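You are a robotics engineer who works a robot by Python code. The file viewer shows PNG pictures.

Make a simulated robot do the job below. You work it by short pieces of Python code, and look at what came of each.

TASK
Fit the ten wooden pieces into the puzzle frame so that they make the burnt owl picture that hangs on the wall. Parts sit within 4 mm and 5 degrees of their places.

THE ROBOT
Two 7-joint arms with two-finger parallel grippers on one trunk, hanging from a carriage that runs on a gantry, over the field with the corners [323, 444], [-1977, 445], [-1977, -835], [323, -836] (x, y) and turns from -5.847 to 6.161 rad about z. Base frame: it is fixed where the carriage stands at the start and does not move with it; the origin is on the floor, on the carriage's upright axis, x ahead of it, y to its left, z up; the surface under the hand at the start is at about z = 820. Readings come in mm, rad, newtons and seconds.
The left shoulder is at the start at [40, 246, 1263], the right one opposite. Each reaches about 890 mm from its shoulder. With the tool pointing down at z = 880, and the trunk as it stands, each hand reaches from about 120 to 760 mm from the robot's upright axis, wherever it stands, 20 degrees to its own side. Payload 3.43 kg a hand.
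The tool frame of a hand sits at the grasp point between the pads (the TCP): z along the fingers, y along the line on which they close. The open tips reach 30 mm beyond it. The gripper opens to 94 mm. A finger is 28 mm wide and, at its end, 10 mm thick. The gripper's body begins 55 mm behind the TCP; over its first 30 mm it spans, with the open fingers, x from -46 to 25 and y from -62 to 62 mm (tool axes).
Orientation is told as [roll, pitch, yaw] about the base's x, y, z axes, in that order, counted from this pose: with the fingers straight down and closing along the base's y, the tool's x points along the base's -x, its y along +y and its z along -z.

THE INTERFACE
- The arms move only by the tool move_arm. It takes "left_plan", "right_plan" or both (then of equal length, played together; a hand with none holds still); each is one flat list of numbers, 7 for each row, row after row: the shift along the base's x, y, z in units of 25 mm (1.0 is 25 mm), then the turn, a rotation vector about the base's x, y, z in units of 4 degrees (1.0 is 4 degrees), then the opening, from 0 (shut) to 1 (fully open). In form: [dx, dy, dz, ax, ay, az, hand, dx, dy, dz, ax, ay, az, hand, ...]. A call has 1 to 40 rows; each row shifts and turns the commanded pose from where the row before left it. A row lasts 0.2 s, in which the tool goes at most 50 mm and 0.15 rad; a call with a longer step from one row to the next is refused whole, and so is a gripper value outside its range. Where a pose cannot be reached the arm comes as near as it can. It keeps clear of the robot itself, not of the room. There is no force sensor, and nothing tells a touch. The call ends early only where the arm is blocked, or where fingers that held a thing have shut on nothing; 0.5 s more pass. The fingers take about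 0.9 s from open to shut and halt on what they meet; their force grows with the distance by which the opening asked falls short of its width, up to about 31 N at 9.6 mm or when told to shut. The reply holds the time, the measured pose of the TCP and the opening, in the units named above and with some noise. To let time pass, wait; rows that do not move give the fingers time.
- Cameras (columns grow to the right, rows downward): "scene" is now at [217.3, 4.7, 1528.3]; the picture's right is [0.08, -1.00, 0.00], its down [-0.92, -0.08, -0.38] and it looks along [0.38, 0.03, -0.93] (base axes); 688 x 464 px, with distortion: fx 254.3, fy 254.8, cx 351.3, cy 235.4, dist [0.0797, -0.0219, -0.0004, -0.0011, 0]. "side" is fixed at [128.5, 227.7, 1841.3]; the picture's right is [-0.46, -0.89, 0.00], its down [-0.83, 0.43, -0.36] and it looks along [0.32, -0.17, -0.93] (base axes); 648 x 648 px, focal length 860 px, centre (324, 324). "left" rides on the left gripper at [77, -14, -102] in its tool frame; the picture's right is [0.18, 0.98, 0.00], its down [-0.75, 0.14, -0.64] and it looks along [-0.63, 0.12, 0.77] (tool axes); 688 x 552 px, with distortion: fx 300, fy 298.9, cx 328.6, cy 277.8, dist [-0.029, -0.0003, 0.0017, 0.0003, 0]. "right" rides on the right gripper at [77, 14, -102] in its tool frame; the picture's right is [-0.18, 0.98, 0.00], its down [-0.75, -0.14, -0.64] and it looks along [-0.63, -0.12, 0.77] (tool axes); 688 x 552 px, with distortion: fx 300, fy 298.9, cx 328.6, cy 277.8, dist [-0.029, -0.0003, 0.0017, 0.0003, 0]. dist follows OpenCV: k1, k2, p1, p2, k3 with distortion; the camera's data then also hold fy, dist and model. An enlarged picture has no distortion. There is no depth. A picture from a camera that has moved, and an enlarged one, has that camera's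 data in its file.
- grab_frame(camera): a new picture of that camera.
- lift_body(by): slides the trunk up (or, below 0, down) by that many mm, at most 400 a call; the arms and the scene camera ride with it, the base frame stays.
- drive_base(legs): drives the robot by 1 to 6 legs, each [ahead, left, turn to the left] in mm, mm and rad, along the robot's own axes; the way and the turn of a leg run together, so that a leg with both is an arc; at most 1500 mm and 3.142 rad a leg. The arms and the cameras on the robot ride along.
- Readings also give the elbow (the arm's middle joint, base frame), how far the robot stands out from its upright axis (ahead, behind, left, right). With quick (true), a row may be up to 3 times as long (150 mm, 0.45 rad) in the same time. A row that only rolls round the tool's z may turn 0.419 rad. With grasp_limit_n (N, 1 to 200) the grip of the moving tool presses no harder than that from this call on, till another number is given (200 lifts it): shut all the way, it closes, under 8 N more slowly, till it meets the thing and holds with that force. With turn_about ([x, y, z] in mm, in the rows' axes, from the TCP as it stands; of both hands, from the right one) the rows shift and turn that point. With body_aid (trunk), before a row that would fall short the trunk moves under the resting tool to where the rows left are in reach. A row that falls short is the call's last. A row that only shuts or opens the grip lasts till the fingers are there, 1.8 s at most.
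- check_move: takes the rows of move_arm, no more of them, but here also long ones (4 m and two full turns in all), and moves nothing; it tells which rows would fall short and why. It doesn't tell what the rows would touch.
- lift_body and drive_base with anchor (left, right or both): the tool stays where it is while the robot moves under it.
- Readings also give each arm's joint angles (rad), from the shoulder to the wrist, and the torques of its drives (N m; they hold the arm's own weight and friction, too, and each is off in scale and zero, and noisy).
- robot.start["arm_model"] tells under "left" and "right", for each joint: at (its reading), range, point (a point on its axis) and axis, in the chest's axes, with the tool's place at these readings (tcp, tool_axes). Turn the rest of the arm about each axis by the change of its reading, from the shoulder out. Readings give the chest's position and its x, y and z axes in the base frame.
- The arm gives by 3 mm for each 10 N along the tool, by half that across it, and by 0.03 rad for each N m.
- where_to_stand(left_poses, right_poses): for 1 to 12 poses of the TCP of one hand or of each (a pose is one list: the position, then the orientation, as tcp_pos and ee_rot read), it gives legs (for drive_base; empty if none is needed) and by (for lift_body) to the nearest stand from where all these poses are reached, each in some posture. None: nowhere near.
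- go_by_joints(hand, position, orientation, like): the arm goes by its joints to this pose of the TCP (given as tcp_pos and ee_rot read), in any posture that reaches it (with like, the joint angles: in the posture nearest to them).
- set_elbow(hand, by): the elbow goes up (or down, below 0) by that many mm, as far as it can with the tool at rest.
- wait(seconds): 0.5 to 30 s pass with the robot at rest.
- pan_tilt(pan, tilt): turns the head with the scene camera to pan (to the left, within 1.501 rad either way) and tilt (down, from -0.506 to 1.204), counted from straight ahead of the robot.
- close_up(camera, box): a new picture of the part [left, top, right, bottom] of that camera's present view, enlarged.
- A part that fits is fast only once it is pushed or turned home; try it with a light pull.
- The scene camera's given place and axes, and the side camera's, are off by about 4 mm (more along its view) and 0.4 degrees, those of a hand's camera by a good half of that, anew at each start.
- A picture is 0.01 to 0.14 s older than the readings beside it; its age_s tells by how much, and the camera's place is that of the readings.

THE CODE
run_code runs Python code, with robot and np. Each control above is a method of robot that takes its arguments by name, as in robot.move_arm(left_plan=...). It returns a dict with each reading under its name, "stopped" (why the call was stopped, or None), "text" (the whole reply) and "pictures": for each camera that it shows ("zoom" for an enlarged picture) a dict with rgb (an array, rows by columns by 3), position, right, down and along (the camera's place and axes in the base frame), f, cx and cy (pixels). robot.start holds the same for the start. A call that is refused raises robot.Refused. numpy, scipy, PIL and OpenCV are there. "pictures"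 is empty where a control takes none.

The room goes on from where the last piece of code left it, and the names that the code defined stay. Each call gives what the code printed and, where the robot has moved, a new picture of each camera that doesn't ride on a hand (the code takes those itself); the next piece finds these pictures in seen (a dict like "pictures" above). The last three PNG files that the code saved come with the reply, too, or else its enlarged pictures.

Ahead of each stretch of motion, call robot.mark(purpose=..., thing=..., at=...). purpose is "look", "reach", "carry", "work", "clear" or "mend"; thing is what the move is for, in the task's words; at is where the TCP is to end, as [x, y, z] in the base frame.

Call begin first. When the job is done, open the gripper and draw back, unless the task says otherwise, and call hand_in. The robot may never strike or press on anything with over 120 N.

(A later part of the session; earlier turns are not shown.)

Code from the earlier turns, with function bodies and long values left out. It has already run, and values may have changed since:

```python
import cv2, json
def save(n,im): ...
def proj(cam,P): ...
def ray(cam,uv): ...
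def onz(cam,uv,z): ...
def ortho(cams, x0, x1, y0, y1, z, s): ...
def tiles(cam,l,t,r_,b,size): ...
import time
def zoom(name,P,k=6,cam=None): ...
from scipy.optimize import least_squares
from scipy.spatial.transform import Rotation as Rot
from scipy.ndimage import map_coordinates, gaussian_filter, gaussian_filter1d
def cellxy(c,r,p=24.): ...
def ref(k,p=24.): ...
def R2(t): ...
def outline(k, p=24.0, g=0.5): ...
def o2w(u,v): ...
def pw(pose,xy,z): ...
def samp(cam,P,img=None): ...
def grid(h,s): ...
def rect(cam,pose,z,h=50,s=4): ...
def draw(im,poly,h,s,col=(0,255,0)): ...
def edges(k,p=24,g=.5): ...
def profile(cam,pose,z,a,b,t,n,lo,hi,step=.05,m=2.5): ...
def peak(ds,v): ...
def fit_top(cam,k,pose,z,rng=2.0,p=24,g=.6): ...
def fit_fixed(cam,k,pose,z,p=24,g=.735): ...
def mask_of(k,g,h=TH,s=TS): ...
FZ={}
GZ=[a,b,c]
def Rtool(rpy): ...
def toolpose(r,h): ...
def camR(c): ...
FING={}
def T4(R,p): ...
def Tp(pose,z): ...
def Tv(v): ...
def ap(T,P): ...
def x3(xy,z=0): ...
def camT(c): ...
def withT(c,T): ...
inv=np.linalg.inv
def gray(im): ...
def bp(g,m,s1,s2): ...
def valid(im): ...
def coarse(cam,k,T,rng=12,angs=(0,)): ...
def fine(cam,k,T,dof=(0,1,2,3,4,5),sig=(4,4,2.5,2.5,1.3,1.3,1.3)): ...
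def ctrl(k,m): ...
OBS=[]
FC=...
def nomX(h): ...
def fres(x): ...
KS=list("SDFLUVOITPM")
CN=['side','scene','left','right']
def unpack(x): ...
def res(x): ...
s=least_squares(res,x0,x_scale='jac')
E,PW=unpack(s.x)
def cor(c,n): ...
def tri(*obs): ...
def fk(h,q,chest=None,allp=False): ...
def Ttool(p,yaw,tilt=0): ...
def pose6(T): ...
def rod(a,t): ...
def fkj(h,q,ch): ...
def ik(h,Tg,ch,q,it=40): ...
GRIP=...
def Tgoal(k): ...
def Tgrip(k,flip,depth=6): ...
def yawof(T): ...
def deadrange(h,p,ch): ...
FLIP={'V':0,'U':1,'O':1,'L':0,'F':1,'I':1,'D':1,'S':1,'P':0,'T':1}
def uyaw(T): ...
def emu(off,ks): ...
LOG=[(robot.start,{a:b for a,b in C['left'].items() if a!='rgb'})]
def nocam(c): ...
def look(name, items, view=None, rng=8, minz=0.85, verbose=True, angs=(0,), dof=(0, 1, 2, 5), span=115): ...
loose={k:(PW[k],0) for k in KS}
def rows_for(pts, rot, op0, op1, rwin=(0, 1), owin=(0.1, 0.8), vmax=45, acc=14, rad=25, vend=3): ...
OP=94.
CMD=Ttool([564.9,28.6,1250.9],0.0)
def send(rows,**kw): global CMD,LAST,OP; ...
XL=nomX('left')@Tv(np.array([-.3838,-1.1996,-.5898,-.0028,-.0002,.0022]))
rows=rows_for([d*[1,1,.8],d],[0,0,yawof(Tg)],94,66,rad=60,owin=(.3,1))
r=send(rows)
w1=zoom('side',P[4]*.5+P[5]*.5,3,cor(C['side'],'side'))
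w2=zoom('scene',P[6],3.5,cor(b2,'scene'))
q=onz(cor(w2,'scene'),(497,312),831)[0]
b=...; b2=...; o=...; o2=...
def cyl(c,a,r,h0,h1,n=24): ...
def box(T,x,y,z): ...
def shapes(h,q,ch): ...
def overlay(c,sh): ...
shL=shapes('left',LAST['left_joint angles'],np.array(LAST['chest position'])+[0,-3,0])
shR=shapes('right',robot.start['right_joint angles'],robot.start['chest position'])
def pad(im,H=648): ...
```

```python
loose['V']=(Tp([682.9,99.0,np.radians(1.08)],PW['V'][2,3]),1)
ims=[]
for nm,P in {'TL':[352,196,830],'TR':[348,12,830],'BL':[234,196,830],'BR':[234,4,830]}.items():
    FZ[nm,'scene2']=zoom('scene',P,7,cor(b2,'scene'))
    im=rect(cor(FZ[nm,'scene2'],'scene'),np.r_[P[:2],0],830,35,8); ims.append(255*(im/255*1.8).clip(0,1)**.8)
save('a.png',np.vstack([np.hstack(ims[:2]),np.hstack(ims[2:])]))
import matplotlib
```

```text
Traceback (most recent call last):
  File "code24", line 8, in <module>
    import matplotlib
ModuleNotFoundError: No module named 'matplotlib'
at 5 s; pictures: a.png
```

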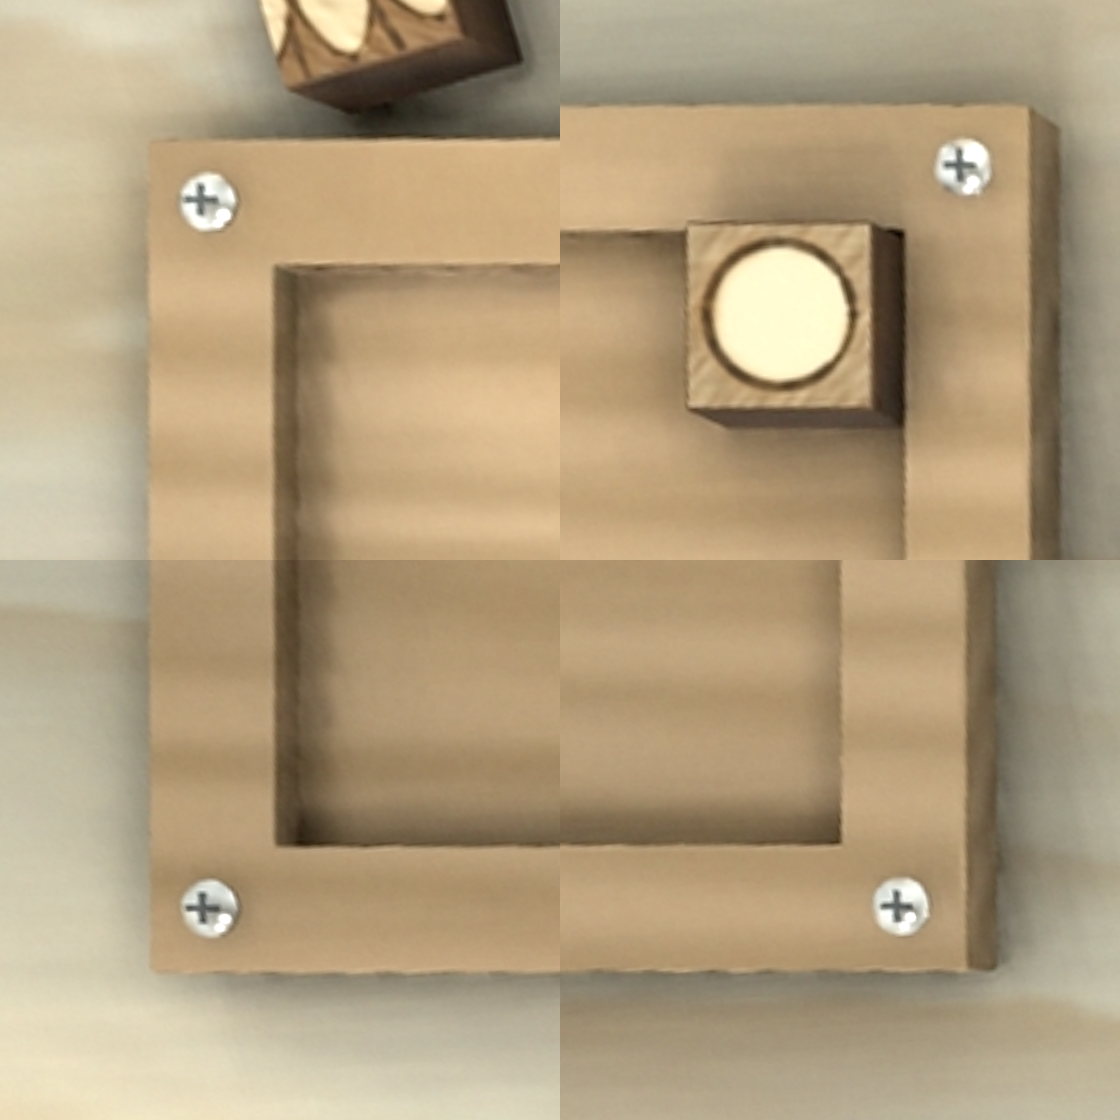

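```python
from scipy.sparse import lil_matrix
FA,FB,FWd=60.4,96.4,15.6
FRM=Tp([294,100,np.radians(.11)],830)   # frame at rim-top level
def frame_edges(cz,Tf,rng=1.2,seg=8,outer=True):
    out=[]; H_,W_=cz['rgb'].shape[:2]; cl=ap(inv(Tf),cz['position'])
    for ax in (0,1):
        for sg in (-1,1):
            for io in ((0,1) if outer else (0,)):
                half=(FA,FB)[ax]+io*FWd; L=(FB,FA)[ax]-3
                if io and sg*cl[ax]>half: continue
                for t0 in np.arange(-L,L-seg,seg):
                    ts=np.arange(t0,t0+seg,.25); ds=np.arange(-rng-.6,rng+.6,.05); Q=np.zeros((len(ts),len(ds),3))
                    Q[...,ax]=sg*(half+ds)[None]; Q[...,1-ax]=ts[:,None]; Pq=ap(Tf,Q); uv=proj(cz,Pq)
                    if uv[...,0].min()<3 or uv[...,1].min()<3 or uv[...,0].max()>W_-3 or uv[...,1].max()>H_-3: continue
                    pr=samp(cz,Pq); pm=pr.mean(0)
                    if (pr[...,0]<pr[...,2]*1.03).mean()>.03 and not io: continue
                    v=-gaussian_filter1d((pm[:,0]-pm[:,2]) if io else pm[:,0],3,order=1,mode='nearest')
                    d=peak(ds[12:-12],v[12:-12]); i=int((d-ds[0])/.05)
                    rim=pr[:,:max(i-8,1)] if io else pr[:,min(i+8,len(ds)-1):]
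                    if abs(d)>rng-.15 or v[i]<.3 or rim[...,0].mean(1).std()>.05*rim[...,0].mean(): continue
                    q=np.zeros(3); q[ax]=sg*(half+d); q[1-ax]=t0+seg/2
                    out.append((ax,sg,io,*proj(cz,ap(Tf,q)),t0+seg/2,d))
    return np.array(out).reshape(-1,7)
EOBS=[]
for (nm,n),z in FZ.items():
    name='side' if n=='side' else 'scene'; e=frame_edges(cor(z,name),FRM,1.5,6)
    e=e[~((e[:,2]==0)&(((e[:,0]==0)&(e[:,1]==1)&(e[:,5]<-64))|((e[:,0]==1)&(e[:,1]==-1)&(e[:,5]>30))))]
    EOBS.append(dict(name=name,cam=nocam(z),e=e,view={'side':'side0','scene':'scene0','scene2':'scene2'}[n]))
def eres(c,Tf,e,a,b,w):
    d=ray(c,e[:,3:5])@Tf[:3,:3]; o=ap(inv(Tf),c['position']); P=o+d*(-o[2]/d[:,2])[:,None]; ax=e[:,0].astype(int)
    return P[np.arange(len(e)),ax]*e[:,1]-np.where(ax==0,a,b)-e[:,2]*w
def BA():
    views=sorted(set(o['view'] for o in OBS)); obs=[o for o in OBS if o['ep']==0]
    nv=len(views); i0=26+33; i1=i0+7
    def rs(x):
        E,P=unpack(x); out=[]; V={v:Tv(x[i1+6*i:i1+6*i+6]) for i,v in enumerate(views)}
        for o in obs:
            c=withT(o['cam'],o['CT']@E[o['name']]@V[o['view']]); out.append(((proj(c,ap(P[o['k']],o['pts']))-o['uv'])/.3).ravel())
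        Tf=Tp(x[i0:i0+3],x[i0+3])
        for o in EOBS:
            c=withT(o['cam'],camT(o['cam'])@E[o['name']]@V[o['view']]); e=eres(c,Tf,o['e'],*x[i0+4:i0+7])/.1; out.append(np.sign(e)*np.sqrt(np.log1p(e*e)))
        for i,n in enumerate(CN): out.append(x[6*i:6*i+6]/((1 if i<2 else .55)*np.array([3,3,5,.005,.005,.005])))
        for i,v in enumerate(views): out.append(x[i1+6*i:i1+6*i+6]/np.array([.6,.6,.6,.0015,.0015,.0015]))
        return np.concatenate(out)
    for o in obs: o['CT']=camT(o['cam'])
    x0=np.r_[s.x[:59],294,100,0,830,FA,FB,FWd,np.zeros(6*nv)]
    r=least_squares(rs,x0,x_scale='jac',max_nfev=25); return r,views
sol,views=BA(); x=sol.x; print(sol.fun.std()); print(x[:24].reshape(4,6).round(4)); print(x[24:26],x[59:66])
for i,v in enumerate(views): print(v,x[66+6*i:72+6*i].round(4))
for i,k in enumerate(KS): print(k,x[26+3*i:28+3*i].round(2),np.degrees(x[28+3*i]).round(2))
E,PW=unpack(x); FRM=Tp(x[59:62],x[62]); print('moon in frame',ap(inv(FRM),PW['M'][:3,3]))
```

```text
0.5048813102604144
[[ 2.0861 -1.1072  3.307  -0.0027  0.0025  0.0014]
 [ 3.8762  3.0851 -0.6719  0.0049  0.0066  0.0003]
 [ 0.2618  1.1574 -0.9596  0.0029 -0.0022  0.003 ]
 [ 1.7347 -0.4693  0.7674  0.0006 -0.0035 -0.0022]]
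[831.51447695 839.47572108] [293.93166551 100.24395267   0.0000555  830.00809894  59.58492646  95.60304189  16.49126509]
left0 [-0.1957 -0.8102  0.4499  0.0003 -0.0001  0.0001]
left1 [-0.1256  1.3987  0.2758  0.0001 -0.0009  0.0005]
left2 [ 0.3562 -0.4357 -0.772   0.0004  0.0003  0.0003]
right0 [ 0.2296 -0.0616  0.0357  0.0002 -0.001  -0.0007]
scene0 [-0.6512  0.1534 -0.2266  0.0001  0.0009  0.    ]
scene1 [ 0.4605  0.0332  0.2378  0.0002 -0.0002  0.0001]
scene2 [ 0.3458 -0.0634 -0.0206  0.0001 -0.0001 -0.0001]
side0 [ 0.0832 -0.0445  0.0477 -0.0002  0.0002  0.0001]
S [657.18  15.96] -117.23
D [438.96 -18.1 ] 66.09
F [326.99 -68.41] -60.08
L [538.04 -20.47] 43.62
U [410.91 167.85] -73.51
V [602.74 124.55] 0.71
O [377.55 299.45] 21.79
I [569.09 248.42] 16.06
T [512.7  150.36] 153.82
P [ 655.16 -118.45] -15.79
M [342.02  16.24] 0.03
moon in frame [ 48.08039755 -84.00651768   9.46762215]
at 5 s; pictures: none, as the robot has not moved
```

```python
def frame_edges(cz,Tf,rng=1.2,seg=8,outer=True):
    out=[]; H_,W_=cz['rgb'].shape[:2]; cl=ap(inv(Tf),cz['position']); img=cz['rgb'].astype(np.float32)
    for ax in (0,1):
        for sg in (-1,1):
            for io in ((0,1) if outer else (0,)):
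                half=(FA,FB)[ax]+io*FWd; L=(FB,FA)[ax]-3
                if io and sg*cl[ax]>half: continue
                for t0 in np.arange(-L,L-seg,seg):
                    ts=np.arange(t0,t0+seg,.25); ds=np.arange(-rng-.6,rng+.6,.05); Q=np.zeros((len(ts),len(ds),3))
                    Q[...,ax]=sg*(half+ds)[None]; Q[...,1-ax]=ts[:,None]; Pq=ap(Tf,Q); uv=proj(cz,Pq)
                    if (Pq[0,0]-cz['position'])@cz['along']<20: continue
                    if uv[...,0].min()<3 or uv[...,1].min()<3 or uv[...,0].max()>W_-3 or uv[...,1].max()>H_-3: continue
                    pr=samp(cz,Pq,img); pm=pr.mean(0)
                    if (pr[...,0]<pr[...,2]*1.03).mean()>.03: continue
                    v=gaussian_filter1d(-(pm[:,0]-pm[:,1]) if io else pm[:,0],3,order=1,mode='nearest')
                    d=peak(ds[12:-12],v[12:-12]); i=int(np.clip((d-ds[0])/.05,0,len(ds)-1))
                    rim=pr[:,:max(i-8,1)] if io else pr[:,min(i+8,len(ds)-1):]
                    if abs(d)>rng-.15 or v[i]<.3 or rim[...,0].mean(1).std()>.05*rim[...,0].mean(): continue
                    q=np.zeros(3); q[ax]=sg*(half+d); q[1-ax]=t0+seg/2
                    out.append((ax,sg,io,*proj(cz,ap(Tf,q)),t0+seg/2,d))
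    return np.array(out).reshape(-1,7)
EOBS=[]
for (nm,n),z in FZ.items():
    name='side' if n=='side' else 'scene'; e=frame_edges(cor(z,name),FRM,1.5,6)
    e=e[~((e[:,2]==0)&(((e[:,0]==0)&(e[:,1]==1)&(e[:,5]<-64))|((e[:,0]==1)&(e[:,1]==-1)&(e[:,5]>30))))]
    EOBS.append(dict(name=name,cam=nocam(z),e=e,view={'side':'side0','scene':'scene0','scene2':'scene2'}[n]))
sol,views=BA(); x=sol.x; print(sol.fun.std(),x[24:26],x[59:66])
E,PW=unpack(x); FRM=Tp(x[59:62],x[62]); FA,FB,FWd=x[63:66]; print('moon in frame',ap(inv(FRM),PW['M'][:3,3]),np.degrees(x[58]-x[61]))
ZL=x[24]
KNOWN={k:PW[k].copy() for k in KS}; KNOWN['V']=Tp([682.9,99.0,np.radians(1.05)],ZL)
def locate(base,o,use,name='left',prot=.002):
    T0=camT(base)@E[name]
    def rs(v):
        Tc=T0@Tv(v); out=[v/np.array([1.5,1.5,1.5,prot,prot,prot])]
        for k in use:
            if k in o:
                ppm=o[k]['cam']['f']/np.linalg.norm(KNOWN[k][:3,3]-T0[:3,3])
                out.append(((proj(withT(o[k]['cam'],Tc),ap(KNOWN[k],o[k]['pts']))-o[k]['uv'])/ppm/.1).ravel())
        return np.concatenate(out)
    r=least_squares(rs,np.zeros(6),x_scale='jac'); print('locate d',r.x.round(4),'rms mm',(r.fun[6:].std()*.1).round(3) if len(r.fun)>6 else None)
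    return T0@Tv(r.x)
def solve_piece(ob,Tc,T0,dof):
    dof=list(dof); c=withT(ob['cam'],Tc)
    def full(v): w=np.zeros(6); w[dof]=v; return T0@Tv(w)
    r=least_squares(lambda v:(proj(c,ap(full(v),ob['pts']))-ob['uv']).ravel(),np.zeros(len(dof)),x_scale='jac'); return full(r.x)
def show(T): return str(T[:3,3].round(2))+' deg '+str(np.degrees(Rot.from_matrix(T[:3,:3]).as_euler('xyz')).round(2))
def diff(A,B): return A[:3,3]-B[:3,3],Rot.from_matrix(A[:3,:3]@B[:3,:3].T).as_rotvec()
b,o=look('left',{k:(T,0) for k,T in KNOWN.items()})
Tc=locate(b,o,[k for k in o if k!='V']); KNOWN['V']=solve_piece(o['V'],Tc,KNOWN['V'],(0,1,5)); print(show(KNOWN['V']))
TOOL=Tc@inv(XL); print('tool-cmd',diff(TOOL,CMD))
```

```text
0.4096488125658312 [831.52052809 839.47911485] [294.00158231 100.23885493   0.00000809 830.15729761  60.42250653  96.46712495  15.58405973]
moon in frame [ 48.02479556 -83.9938167    9.32181724] 0.01857377723666131
left S cc 0.86 0.998 [658.16  15.65 831.19] -117.25 14
left V cc 0.77 0.997 [683.74  98.49 830.87] 0.94 8
left I cc 0.94 0.999 [570.11 248.12 831.19] 16.04 12
left T cc 0.68 0.999 [513.7  150.11 831.15] 153.8 11
locate d [ 0.3859 -0.4656 -0.8295  0.0001  0.0002  0.    ] rms mm 0.005
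[682.46  98.76 831.52] deg [0.   0.   0.93]
tool-cmd (array([ 1.38629838, -0.28177356,  0.06800453]), array([-0.00314588,  0.0072117 , -0.0004044 ]))
at 5 s; pictures: 193_zoom.png, 194_zoom.png, 195_zoom.png
```

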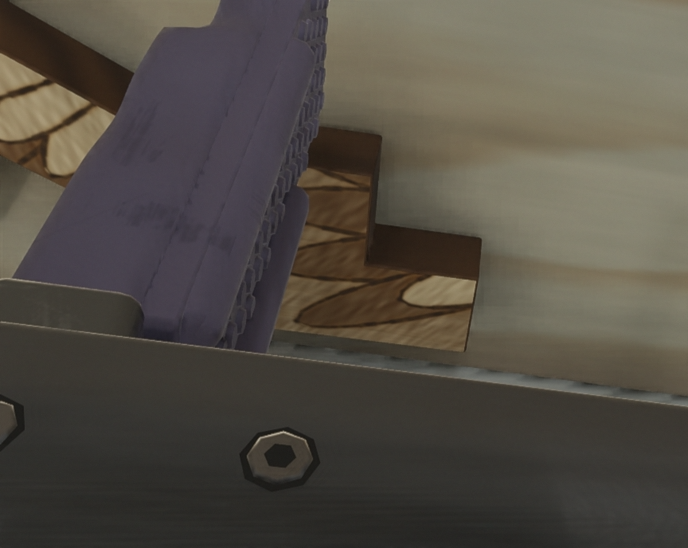

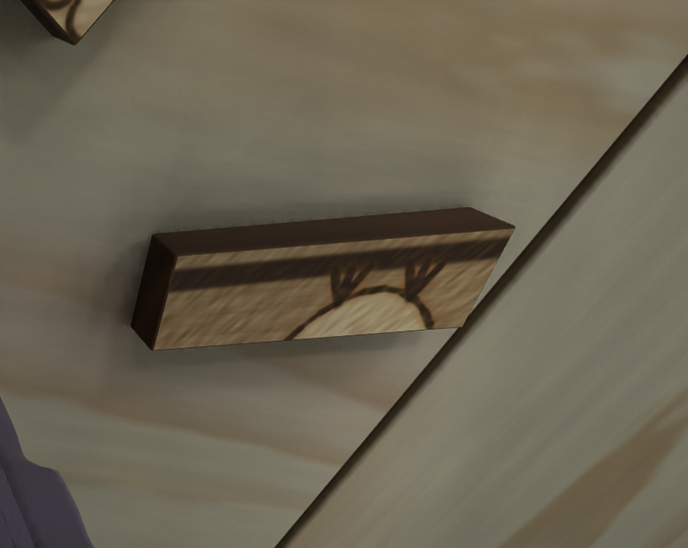

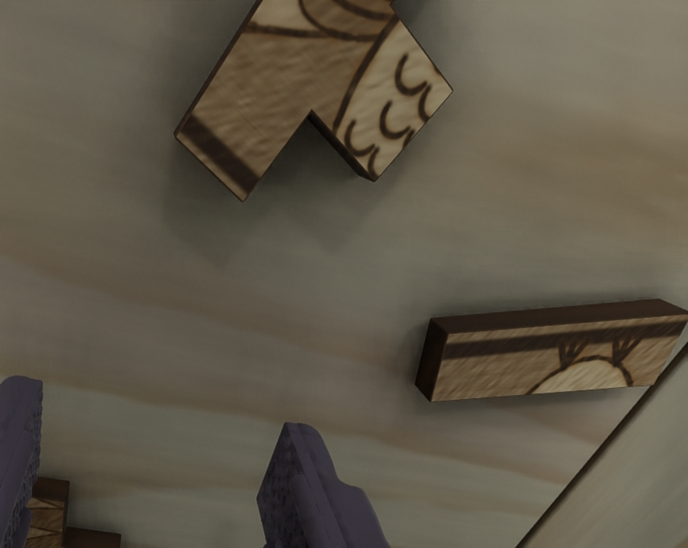

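```python
Rs=[]
for (r_,c_),v in zip(LOG,['left0','left1','left2']):
    i=views.index(v); Tt=camT(c_)@E['left']@Tv(x[66+6*i:72+6*i]); p,R=toolpose(r_,'left'); X_=inv(T4(R,p))@Tt; Rs.append(X_[:3,:3])
    print(X_[:3,3].round(2),Rot.from_matrix(nomX('left')[:3,:3].T@X_[:3,:3]).as_rotvec().round(4))
RX=Rot.from_matrix(Rs).mean().as_matrix()
def fr2(v):
    X=T4(RX,v[:3]); return np.concatenate([(proj(withT(FING['left',sy],X),np.array([[v[3],sy*47.,30],[-v[3],sy*47.,30]]))-FC['left',sy]).ravel() for sy in(-1,1)])
r_=least_squares(fr2,[77,-14,-102,13.6]); print(r_.x,r_.fun.round(1)); XL=T4(RX,r_.x[:3])
TOOL=Tc@inv(XL); print('tool-cmd',diff(TOOL,CMD))
GRIP['V']=(7,2.28,'y',23.2); TILT={'V':-4}; DEPTH={'V':6.2}
def Tgrip(k):
    c,r,ax,w=GRIP[k]; xy=cellxy(c,r)-ref(k)
    return Ttool([*xy,-DEPTH.get(k,7)],(np.pi/2 if ax=='x' else 0)+np.pi*FLIP[k],np.radians(TILT.get(k,0)))@Tv(np.array([0,0,-30,0,0,0.]))
def up(T,dz,dx=0,dy=0): T=T.copy(); T[:3,3]+=[dx,dy,dz]; return T
def flat(rows): return [float(v) for row in rows for v in row]
Tg=KNOWN['V']@Tgrip('V'); d,rv=diff(up(Tg,16,-3),TOOL); print(d,rv,pose6(Tg))
rows=rows_for([d],rv,OP,33,owin=(0,1),vmax=30,acc=10)
ck=robot.check_move(left_plan=flat(rows)); print(ck['text'],ck.keys())
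robot.mark(purpose='reach',thing='wooden piece with the right wing tips',at=[float(v) for v in Tg[:3,3].round()])
r=send(rows); print(r['stands out'])
def see(k=None,verbose=True):
    global TOOL,TC,BASE,OB
    BASE,OB=look('left',{j:(T,0) for j,T in KNOWN.items()},verbose=verbose)
    use=[j for j in OB if j!=k]
    TC=locate(BASE,OB,use if use else list(OB))
    TOOL=TC@inv(XL); d,rv=diff(TOOL,CMD); print('tool-cmd',d.round(2),rv.round(4))
    if k in OB:
        T=solve_piece(OB[k],TC,KNOWN[k],(0,1,5)); print(k,show(T),'moved',diff(T,KNOWN[k])[0].round(2)); KNOWN[k]=T
    save('a.png',BASE['rgb'])
see('V')
```

```text
[  77.22  -15.94 -102.49] [ 0.0054 -0.0023  0.0002]
[  77.56  -16.23 -102.74] [ 0.0058 -0.0019  0.    ]
[  77.35  -14.75 -102.63] [ 0.0034 -0.0012  0.0022]
[  77.11760991  -14.10188685 -102.07627335   13.44906013] [ 0.1 -0.2  0.2 -1.2 -0.1  0.2 -0.2  1.3]
tool-cmd (array([ 1.02756782, -0.44760409,  0.2795893 ]), array([ 0.00043865,  0.00012883, -0.00045847]))
[ 49.47898351 -37.91680604 -20.99831999] [ 0.00059537 -0.0699349   0.00287423] [np.float64(657.7844631965937), np.float64(90.3593582117359), np.float64(855.2474495952188), np.float64(-1.734723475976807e-18), np.float64(-0.06981317007977283), np.float64(0.016252451680093725)]
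every row is in reach dict_keys(['stopped', 'text', 'every row is in reach', 'pictures'])
rows 5 stopped None tcp [653.7, 90.3, 870.7] [0.004, -0.067, 0.014] open 33.1 cmd [653.757  90.807 870.968  -0.     -0.07    0.017] q [1.531, 0.386, -2.147, 0.77, -1.045, 0.347, 2.094] chest [-0.1, -230.6, 1267.9]
[697.0, 94.0, 428.0, 503.0]
left S cc 0.9 0.997 [657.89  16.35 832.45] -117.23 16
left V cc 0.68 0.995 [683.56  99.11 832.45] 1.08 10
locate d [-0.2836 -1.1555  0.1401  0.0002 -0.      0.0001] rms mm 0.001
tool-cmd [-0.61 -1.32 -0.83] [ 0.0034  0.0009 -0.0031]
V [682.87  98.67 831.52] deg [0.   0.   1.08] moved [ 0.4  -0.09  0.  ]
at 6 s; pictures: scene, side, a.png
```

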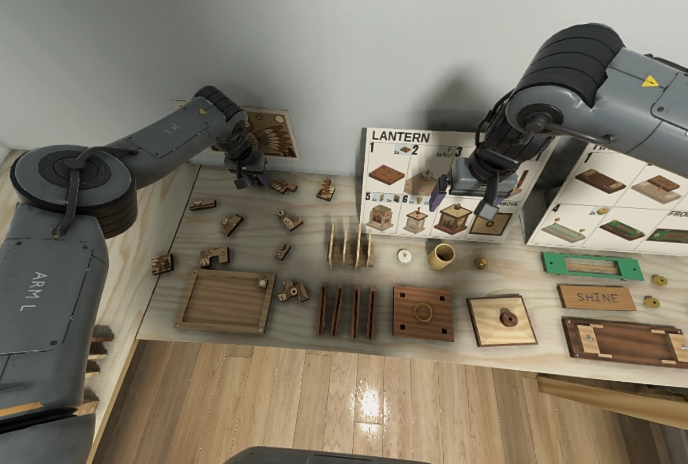

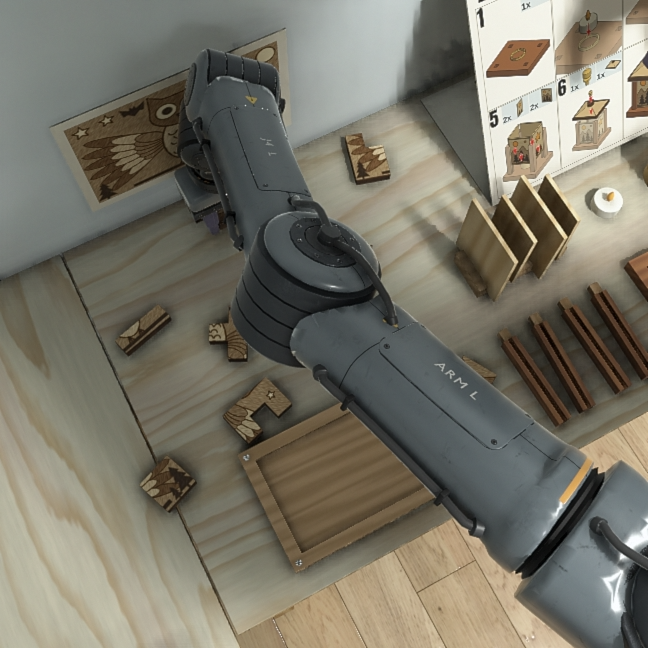

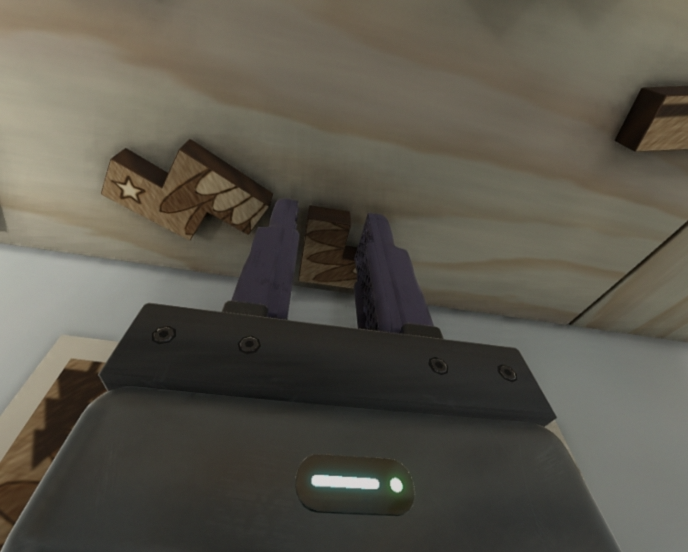

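```python
Tg=KNOWN['V']@Tgrip('V'); d,rv=diff(Tg,TOOL); print(d,rv)
d=d-[0,.3,.5]
rows=rows_for([d*[1,1,.5],d],rv*.7,OP,33,vmax=10,acc=6,rad=5,rwin=(0,.6))
rows.append(np.zeros(7))
r=send(rows,grasp_limit_n=15)
see('V')
HELD=inv(TOOL)@KNOWN['V']; print('grip err',diff(inv(HELD),Tgrip('V')))
```

```text
[  5.06220968   0.71527143 -14.88967063] [-0.00297408 -0.00076574  0.00521142]
rows 4 stopped None tcp [658.3, 93.0, 854.4] [0.002, -0.069, 0.017] open 22.6 cmd [658.819  91.222 855.578  -0.003  -0.07    0.021] q [1.489, 0.34, -2.166, 0.67, -1.026, 0.386, 2.072] chest [-0.1, -230.5, 1267.9]
left S cc 0.91 0.998 [658.41  16.08 831.89] -117.22 16
left V cc 0.57 0.986 [684.15 100.17 832.27] 1.14 5
locate d [ 0.0949 -1.0924 -0.5662  0.0002 -0.0002  0.0003] rms mm 0.001
tool-cmd [-0.48 -0.04  0.15] [ 0.0068 -0.0012 -0.0033]
V [683.26 100.06 831.52] deg [0.   0.   1.12] moved [0.39 1.39 0.  ]
grip err (array([-0.27533762, -0.3845441 ,  0.48411498]), array([ 0.00420911, -0.00200142, -0.00251881]))
at 8 s; pictures: scene, side, a.png
```

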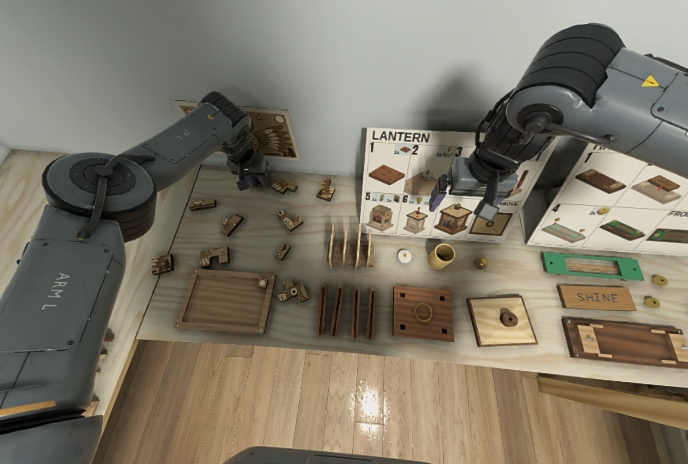

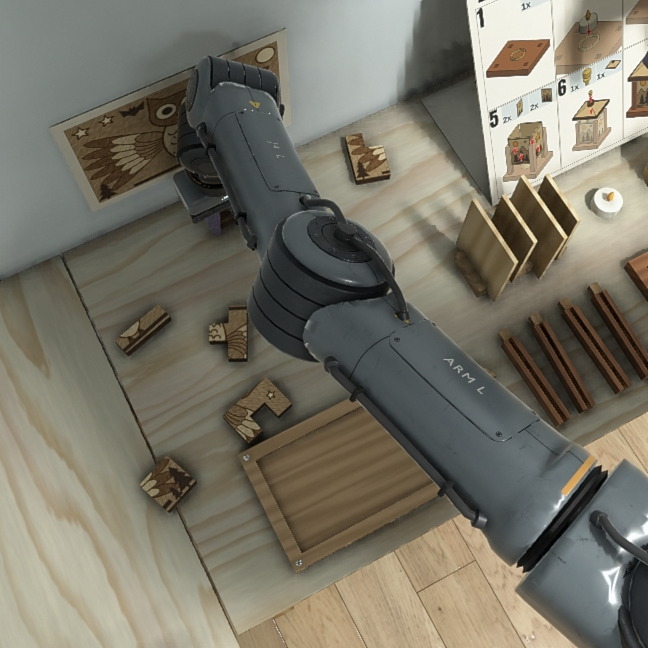

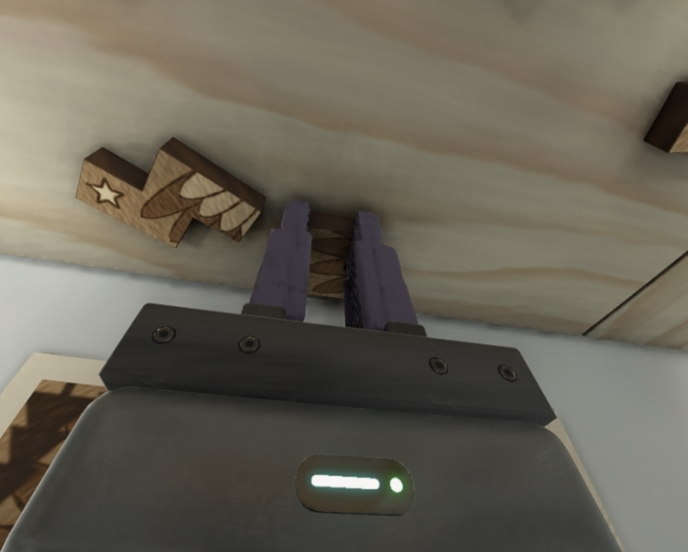

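```python
FRT=up(FRM,PW['M'][2,3]-FRM[2,3])   # frame coordinates at the level of seated piece tops
def Tgoal(k,dx=0,dy=0,dz=0): return FRT@Tp([ref(k)[0]+dx,ref(k)[1]+dy,0],dz)
PLACED=[]; ERRLOG=[]
def rel(k,T):
    D=inv(Tgoal(k))@T; return np.r_[D[:3,3],np.degrees(Rot.from_matrix(D[:3,:3]).as_rotvec())]
def measure(held=None,cams=('left','scene'),free6=(),verbose=False):
    global TOOL,TC,HELD,MS
    MS={}
    for n in cams:
        items={j:(T,0) for j,T in KNOWN.items() if j!=held}
        if n!='left': items={j:v for j,v in items.items() if j in PLACED or j in 'MTDFU'}
        if held:
            bl=robot.grab_frame(camera='left')['pictures']['left']; items[held]=(camT(bl)@E['left']@inv(XL)@HELD,0)
        base,o=look(n,items,verbose=verbose,rng=5,minz=.9,span=115 if n=='left' else 105)
        if n=='left':
            zs=[robot.close_up(camera='left',box=bx)['pictures']['zoom'] for bx in ([0,0,400,320],[288,20,688,340])]
        else: zs=[zoom(n,[294,yy,830],4.5,cor(base,n)) for yy in (45,155)]
        MS[n]=dict(base=base,o=o,zs=zs,T0=camT(base)@E[n],e=[np.zeros((0,7))]*2)
    var=[j for j in PLACED+([held] if held else [])]
    P0={j:(KNOWN[j] if j!=held else MS['left']['T0']@inv(XL)@HELD) for j in var}
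    for j in PLACED:
        if j not in free6: P0[j]=Tp([*P0[j][:2,3],np.arctan2(P0[j][1,0],P0[j][0,0])],FRT[2,3])
    nc=len(cams)
    def un(v): return {n:MS[n]['T0']@Tv(v[6*i:6*i+6]) for i,n in enumerate(cams)},{j:P0[j]@Tv(v[6*(nc+i):6*(nc+i)+6]) for i,j in enumerate(var)}
    def rob(e): return np.sign(e)*np.sqrt(np.log1p(e*e))
    def rs(v,rep=False):
        Tc,P=un(v); out=[]
        for i,n in enumerate(cams):
            out.append(v[6*i:6*i+6]/np.array([1.2,1.2,1.2,.0015,.0015,.0015])); m=MS[n]; txt=''
            for j,ob in m['o'].items():
                T=P.get(j,KNOWN.get(j)); ppm=ob['cam']['f']/np.linalg.norm(T[:3,3]-Tc[n][:3,3])
                e=((proj(withT(ob['cam'],Tc[n]),ap(T,ob['pts']))-ob['uv'])/ppm).ravel(); out.append(rob(e/.1)); txt+=f' {j}{ob["n"]}:{np.sqrt((e**2).mean()):.2f}'
            for z,e in zip(m['zs'],m['e']):
                if len(e): ee=eres(withT(z,Tc[n]),FRM,e,FA,FB,FWd); out.append(rob(ee/.15)); txt+=f' edges{len(e)}:{np.median(abs(ee)):.2f}'
            if rep: print(n,txt)
        for i,j in enumerate(var):
            w=v[6*(nc+i):6*(nc+i)+6]
            if j==held:
                D=inv(Tc['left']@inv(XL)@HELD)@P[j]; out.append(np.r_[D[:3,3]/1.5,cv2.Rodrigues(D[:3,:3])[0].ravel()/.03])
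            elif j in free6: out.append(w/np.array([3,3,3,.1,.1,.1]))
            else: out.append(w/np.array([.7,.7,.03,.0005,.0005,.02]))
        return np.concatenate(out)
    r=least_squares(rs,np.zeros(6*(nc+len(var))),x_scale='jac',max_nfev=30); Tc,P=un(r.x)
    for n in cams: MS[n]['e']=[frame_edges(withT(z,Tc[n]),FRM,.9) for z in MS[n]['zs']]
    r=least_squares(rs,r.x,x_scale='jac',max_nfev=20); Tc,P=un(r.x); rs(r.x,True)
    for n in cams: MS[n]['T']=Tc[n]
    if 'left' in cams:
        TC=Tc['left']; TOOL=TC@inv(XL); d,rv=diff(TOOL,CMD); print('tool-cmd',d.round(2),rv.round(4)); ERRLOG.append((CMD.copy(),TOOL.copy(),LAST['left_joint angles']))
    for j in var: KNOWN[j]=P[j]; print(' ',j,'off goal',rel(j,P[j]).round(2))
    if held:
        H2=inv(TOOL)@P[held]; print('  slip',diff(H2,HELD)[0].round(2),np.degrees(diff(H2,HELD)[1]).round(2)); HELD=H2
        tips=ap(TOOL,[[sx*14,sy*(LAST['left_opening']/2+5),30] for sx in(-1,1) for sy in(-1,1)]); print('  lowest tip over rim',(tips[:,2].min()-FRM[2,3]).round(2))
    ims=[MS[n]['base']['rgb'] if n=='left' else zoom(n,[294,100,835],3.6,cor(MS[n]['base'],n))['rgb'] for n in cams]
    save('a.png',255*(np.hstack([pad(i,max(len(j) for j in ims)) for i in ims])/255.)**.75)
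def carry(k,dx,dy,dz,name,lift=45,rv_extra=0):
    Tg=Tgoal(k,dx,dy,dz)@inv(HELD); d,rv=diff(Tg,CMD)
    if abs(rv[2])>.3: rv=np.array([0,0,np.radians(YAWP[k])-YAW])
    rows=rows_for([[0,0,lift],[d[0],d[1],max(lift,d[2]+18)],d],rv,0,0,rwin=(.1,.9),rad=22)
    ck=robot.check_move(left_plan=flat(rows)); print(ck['text']); assert 'every row' in ck['text']
    robot.mark(purpose='carry',thing=name,at=[float(v) for v in (Tgoal(k)@inv(HELD))[:3,3].round()])
    return send(rows)
NAME={'V':'wooden piece with the right wing tips','U':'U-shaped wooden piece with the small star','O':'square wooden piece with the two trees','L':'L-shaped wooden piece with the right eye','F':"wooden piece with the owl's head",'I':"long wooden piece with the owl's feet",'D':'small wooden piece with the bat','S':'zigzag wooden piece with the corner star','P':'wooden piece with the left tree','T':'T-shaped wooden piece with the left wing root'}
r=carry('V',-1.5,1.5,18,NAME['V'])
t=time.time(); measure('V',verbose=True); print(time.time()-t)
```

```text
every row is in reach
rows 13 stopped None tcp [282.6, 18.9, 881.1] [0.008, -0.074, -0.007] open 22.6 cmd [283.414  17.354 881.69    0.004  -0.072  -0.003] q [1.583, 0.983, -2.128, 2.405, -1.166, -0.463, 2.904] chest [-0.0, -230.2, 1269.0]
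left F cc 0.88 0.999 [327.13 -67.51 833.37] -60.21 20
left M cc 0.34 0.498 [349.92  18.   834.6 ] -0.84 2
left V cc 0.58 0.993 [307.61  25.83 858.92] -0.35 6
scene D cc 0.84 0.997 [438.86 -18.   831.7 ] 66.1 8
scene F cc 0.92 0.999 [326.8  -68.45 832.32] -60.08 20
scene U cc 0.26 0.833 [411.07 167.97 831.34] -73.5 10
scene T cc 0.92 0.997 [512.63 150.38 831.58] 153.82 16
scene M cc 0.87 0.997 [342.53  17.32 836.96] 0.01 4
scene V cc 0.13 0.485 [311.66  34.48 832.18] -1.84 5
left  F20:0.02 V6:0.00 edges18:0.03 edges77:0.03
scene  D8:0.03 F20:0.02 T16:0.01 M4:0.06 edges57:0.06 edges55:0.05
tool-cmd [-0.89 -0.69 -0.84] [ 0.0024 -0.0012 -0.0039]
  V off goal [-2.53  0.72 17.34  0.15 -0.11 -0.27]
  slip [ 0.2  -0.05 -0.15] [-0.   -0.04  0.05]
  lowest tip over rim 19.64
20.189820289611816
at 11 s; pictures: scene, side, a.png
```

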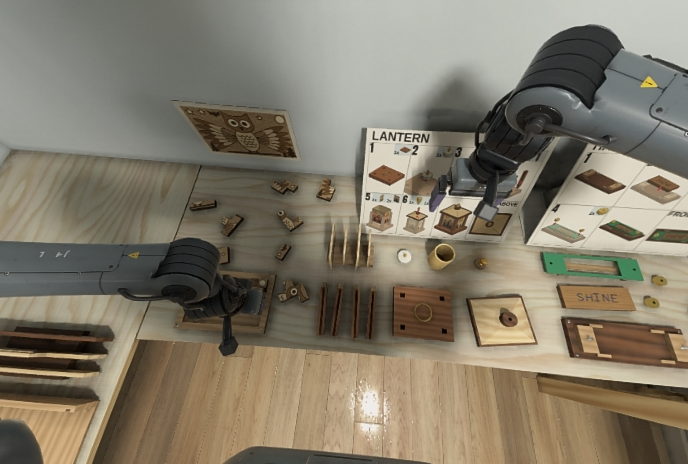

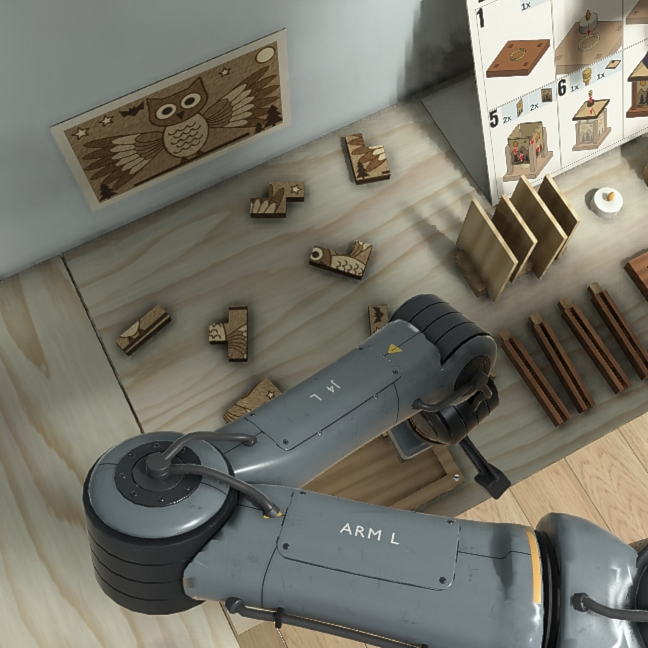

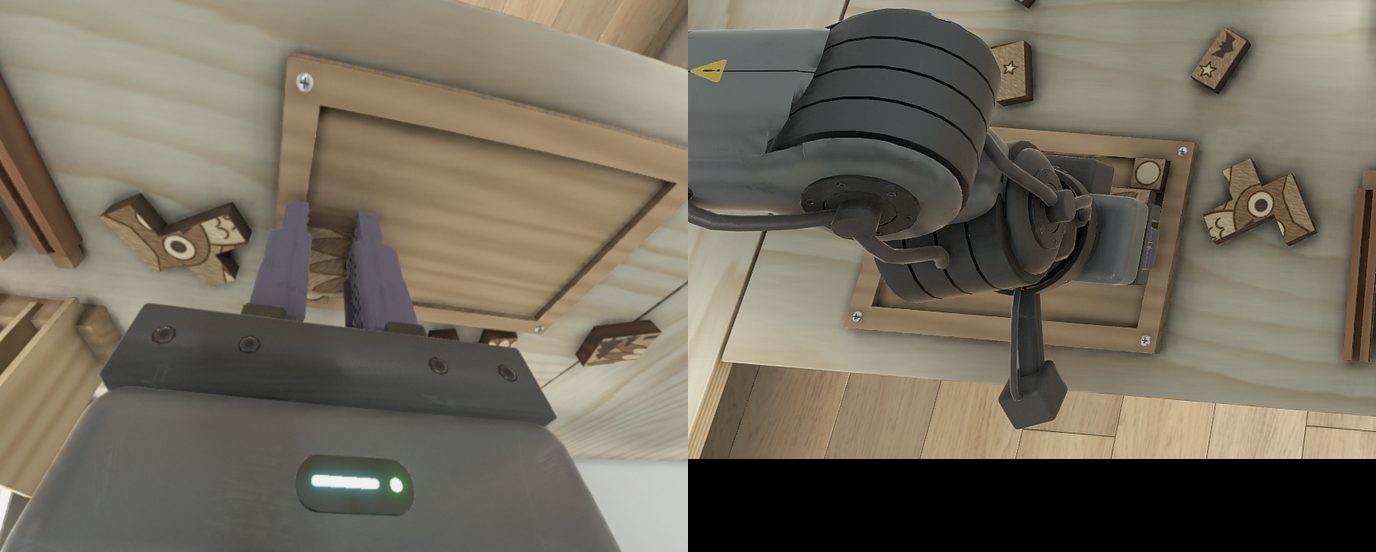

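```python
def nudge(k,dx,dy,dz,vmax=8,acc=5,gain_rot=1.,first=None,op=0,yaw=0):
    Tg=Tgoal(k,dx,dy,dz)@Tp([0,0,np.radians(yaw)],0); d,rv=diff(Tg,KNOWN[k]); rv=rv*gain_rot
    d=d+np.cross(rv,TOOL[:3,3]-KNOWN[k][:3,3]); print('nudge',d.round(2),np.degrees(rv).round(2))
    pts=[d] if first is None else [[d[0],d[1],-first],d]
    return rows_for(pts,rv,op,op,vmax=vmax,acc=acc,rad=1,vend=2,rwin=(0,1) if first is None else (0,.3))
r=send(nudge('V',-1.2,1.0,2.0)); measure('V',cams=('left',))
```

```text
nudge [  1.42   0.23 -15.27] [-0.15  0.11  0.27]
rows 3 stopped None tcp [285.4, 18.6, 865.2] [0.007, -0.072, 0.002] open 22.6 cmd [284.83   17.58  866.421   0.002  -0.07    0.002] q [1.541, 0.97, -2.135, 2.363, -1.133, -0.49, 2.875] chest [-0.1, -230.2, 1269.0]
left  F20:0.01 V6:0.00 edges13:0.03 edges61:0.02
tool-cmd [-0.06 -1.11 -1.06] [ 0.0057 -0.0027 -0.0004]
  V off goal [-0.37  0.74  1.88  0.19 -0.09  0.19]
  slip [-0.   -0.   -0.03] [ 0.   -0.    0.02]
  lowest tip over rim 4.15
at 12 s; pictures: scene, side, a.png
```

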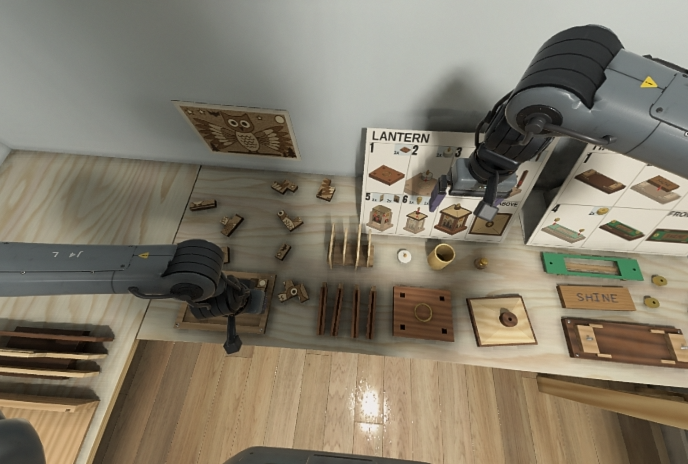

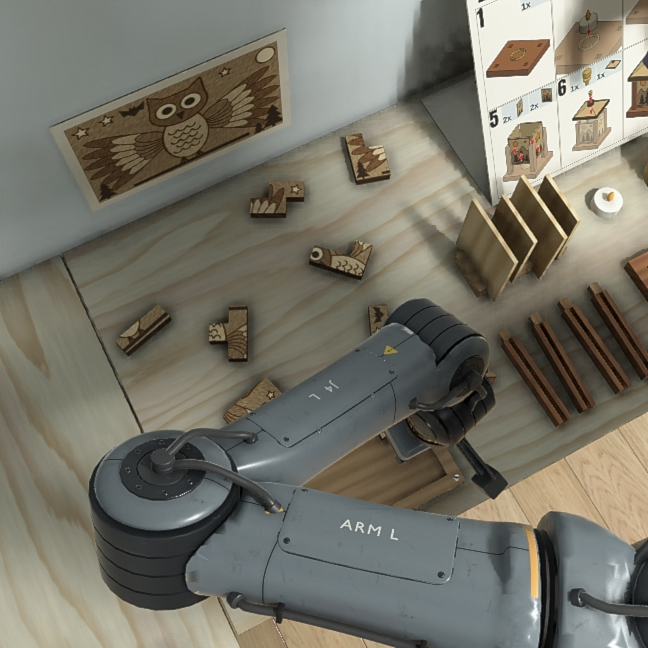

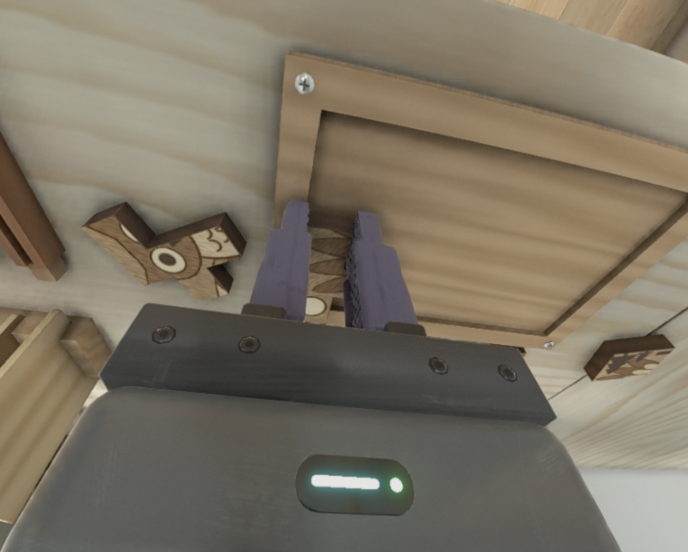

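```python
r=send(nudge('V',.15,-.5,0.0,gain_rot=.7)); measure('V',cams=('left',))
```

```text
nudge [ 0.52 -1.13 -1.84] [-0.13  0.06 -0.13]
rows 1 stopped None tcp [285.3, 16.5, 864.1] [-0.001, -0.071, 0.004] open 22.6 cmd [285.355  16.448 864.586  -0.001  -0.069  -0.   ] q [1.536, 0.977, -2.133, 2.36, -1.119, -0.49, 2.859] chest [-0.0, -230.2, 1269.0]
left  F20:0.01 V6:0.00 edges13:0.04 edges58:0.02
tool-cmd [-0.25 -0.69 -0.68] [ 0.0006 -0.0037  0.0019]
  V off goal [-0.04 -0.14  0.36 -0.23 -0.09  0.19]
  slip [-0.   -0.   -0.01] [ 0. -0.  0.]
  lowest tip over rim 2.81
at 13 s; pictures: scene, side, a.png
```

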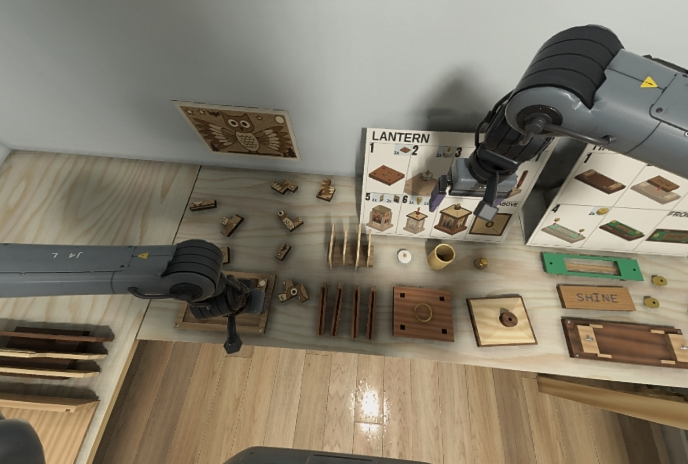

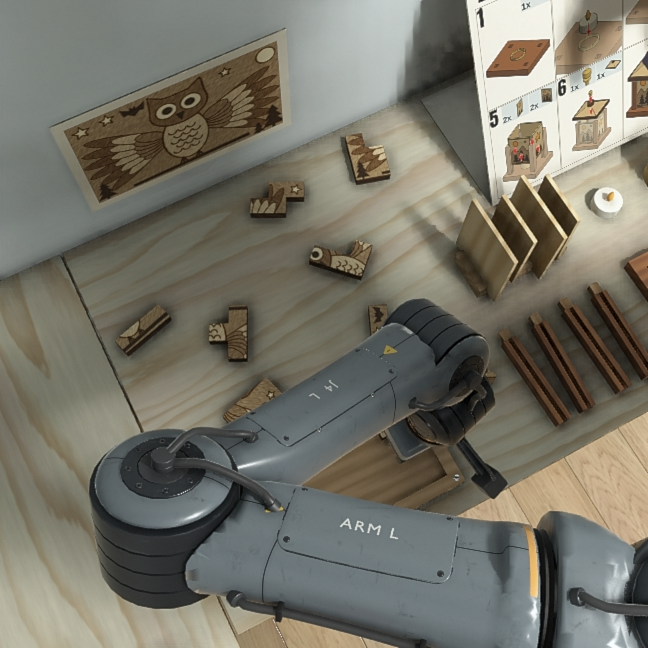

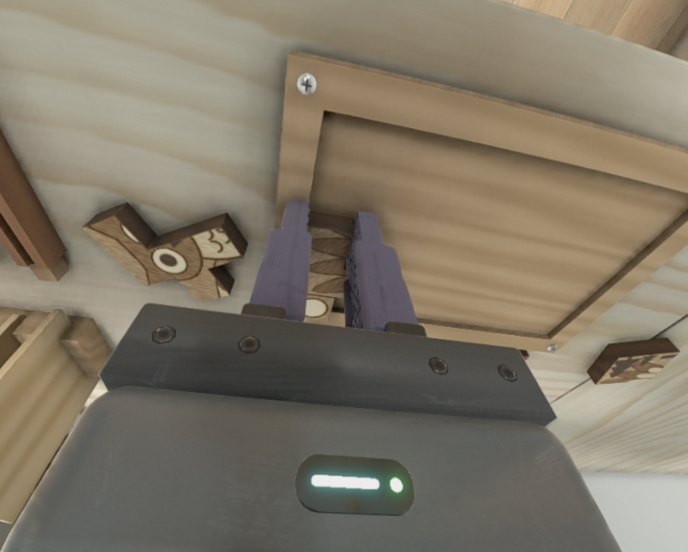

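```python
def Rz(t): return Rot.from_euler('z',t).as_matrix()
YAW=0.
def travel(pts,Rg,yaw_deg,op0,op1,rwin=(.12,.9),owin=(.3,1),**kw):
    global YAW_NEW
    y0=yawof(CMD); y0+=2*np.pi*np.round((YAW-y0)/2/np.pi)
    y1=yawof(T4(Rg,[0,0,0])); y1+=2*np.pi*np.round((np.radians(yaw_deg)-y1)/2/np.pi); assert abs(y1-np.radians(yaw_deg))<.3
    A=Rz(-y0)@CMD[:3,:3]; B=Rz(-y1)@Rg; rv=Rot.from_matrix(B@A.T).as_rotvec()
    tot=np.hypot(y1-y0,np.linalg.norm(rv))+1e-6
    rows=rows_for(pts,[0,0,tot],op0,op1,rwin=rwin,owin=owin,**kw)
    f=np.r_[0,np.cumsum([np.radians(r[5]*4)/tot for r in rows])]
    Rf=[Rz(y0+t*(y1-y0))@Rot.from_rotvec(rv*t).as_matrix()@A for t in f]
    for i,r in enumerate(rows): r[3:6]=np.degrees(Rot.from_matrix(Rf[i+1]@Rf[i].T).as_rotvec())/4
    YAW_NEW=y1; return rows
YAWK={'U':(-163,-90),'O':(-158,-180),'L':(-226,-270),'F':(-150,-90),'I':(-74,-90),'D':(-24,-90),'S':(-297,-180),'P':(-16,0),'T':(-26,-180)}
def checked(rows):
    ck=robot.check_move(left_plan=flat(rows)); assert 'every row' in ck['text'],ck['text']
def release(k,extra=8):
    robot.mark(purpose='clear',thing=NAME[k],at=[float(v) for v in CMD[:3,3].round()])
    r=send([np.r_[np.zeros(6),(GRIP[k][3]+extra)/94]])
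    if k not in PLACED: PLACED.append(k)
def reach(k,extra=12,lift=36,hover=17,via=None):
    global YAW
    Tg=KNOWN[k]@Tgrip(k); d=Tg[:3,3]+[0,0,hover]-CMD[:3,3]
    pts=[[0,0,lift]]+([] if via is None else [np.array(v)-CMD[:3,3] for v in via])+[[d[0],d[1],max(lift,d[2]+15)],d]
    L=np.linalg.norm(np.diff(np.array([[0,0,0]]+[list(p) for p in pts]),axis=0),axis=1).sum()
    rows=travel(pts,Tg[:3,:3],YAWK[k][0],OP,GRIP[k][3]+extra,rwin=(16/L,1-4/L),owin=(26/L,1),rad=20)
    checked(rows); robot.mark(purpose='reach',thing=NAME[k],at=[float(v) for v in Tg[:3,3].round()])
    r=send(rows); YAW=YAW_NEW; return r
def grasp(k,force=15):
    global HELD
    Tg=KNOWN[k]@Tgrip(k); d,rv=diff(Tg,TOOL); print('descend',d.round(2),np.degrees(rv).round(2)); assert np.linalg.norm(d[:2])<6 and np.linalg.norm(rv)<.06
    rows=rows_for([d*[1,1,.5],d],rv*.6,OP,OP,vmax=10,acc=6,rad=5,rwin=(0,.6))+[np.zeros(7)]
    r=send(rows,grasp_limit_n=force); see(k,False); HELD=inv(TOOL)@KNOWN[k]
    d,rv=diff(inv(HELD),Tgrip(k)); print('grip err',d.round(2),np.degrees(rv).round(2))
def carry(k,dx,dy,dz,lift=45,via=None,r0=20):
    global YAW
    Tg=Tgoal(k,dx,dy,dz)@inv(HELD); d=Tg[:3,3]-OFF-CMD[:3,3]
    pts=[[0,0,lift]]+([] if via is None else [np.array(v)-CMD[:3,3] for v in via])+[[d[0],d[1],max(lift,d[2]+20)],d]
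    L=np.linalg.norm(np.diff(np.array([[0,0,0]]+[list(p) for p in pts]),axis=0),axis=1).sum()
    rows=travel(pts,Tg[:3,:3],YAWK[k][1],0,0,rwin=(r0/L,1-12/L),rad=22)
    checked(rows); robot.mark(purpose='carry',thing=NAME[k],at=[float(v) for v in (Tgoal(k)@inv(HELD))[:3,3].round()])
    r=send(rows); YAW=YAW_NEW; return r
OFF=np.array([-.4,-.8,-.8])
release('V'); r=reach('U'); see('U')
```

```text
rows 1 stopped None tcp [285.3, 16.6, 864.1] [-0.001, -0.071, 0.002] open 31.7 cmd [285.355  16.448 864.586  -0.001  -0.069  -0.   ] q [1.536, 0.979, -2.133, 2.36, -1.119, -0.49, 2.857] chest [-0.0, -230.2, 1269.0]
rows 24 stopped None tcp [409.2, 167.7, 870.8] [0.004, -0.003, -2.853] open 82.6 cmd [409.795 167.505 871.521   0.      0.     -2.854] q [1.66, 1.161, -2.112, 1.854, -1.119, -0.084, -0.616] chest [-0.2, -230.8, 1267.8]
left S cc 0.0 0 [660.64   5.13 831.52] -117.24 0
left D cc 0.9 0.998 [434.61 -20.01 832.38] 66.12 8
left U cc 0.84 0.997 [406.7  166.01 832.05] -73.59 20
left O cc 0.83 0.998 [373.52 297.58 831.81] 21.65 15
left T cc 0.44 0.999 [508.53 148.39 831.83] 153.81 11
locate d [ 0.3664 -3.4052 -2.5051  0.0026 -0.0005 -0.0013] rms mm 0.026
tool-cmd [ 1.98 -0.09  0.48] [-0.0047  0.0043  0.0023]
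U [410.89 167.87 831.52] deg [  0.     0.   -73.52] moved [-0.06  0.02  0.  ]
at 19 s; pictures: scene, side, a.png
```

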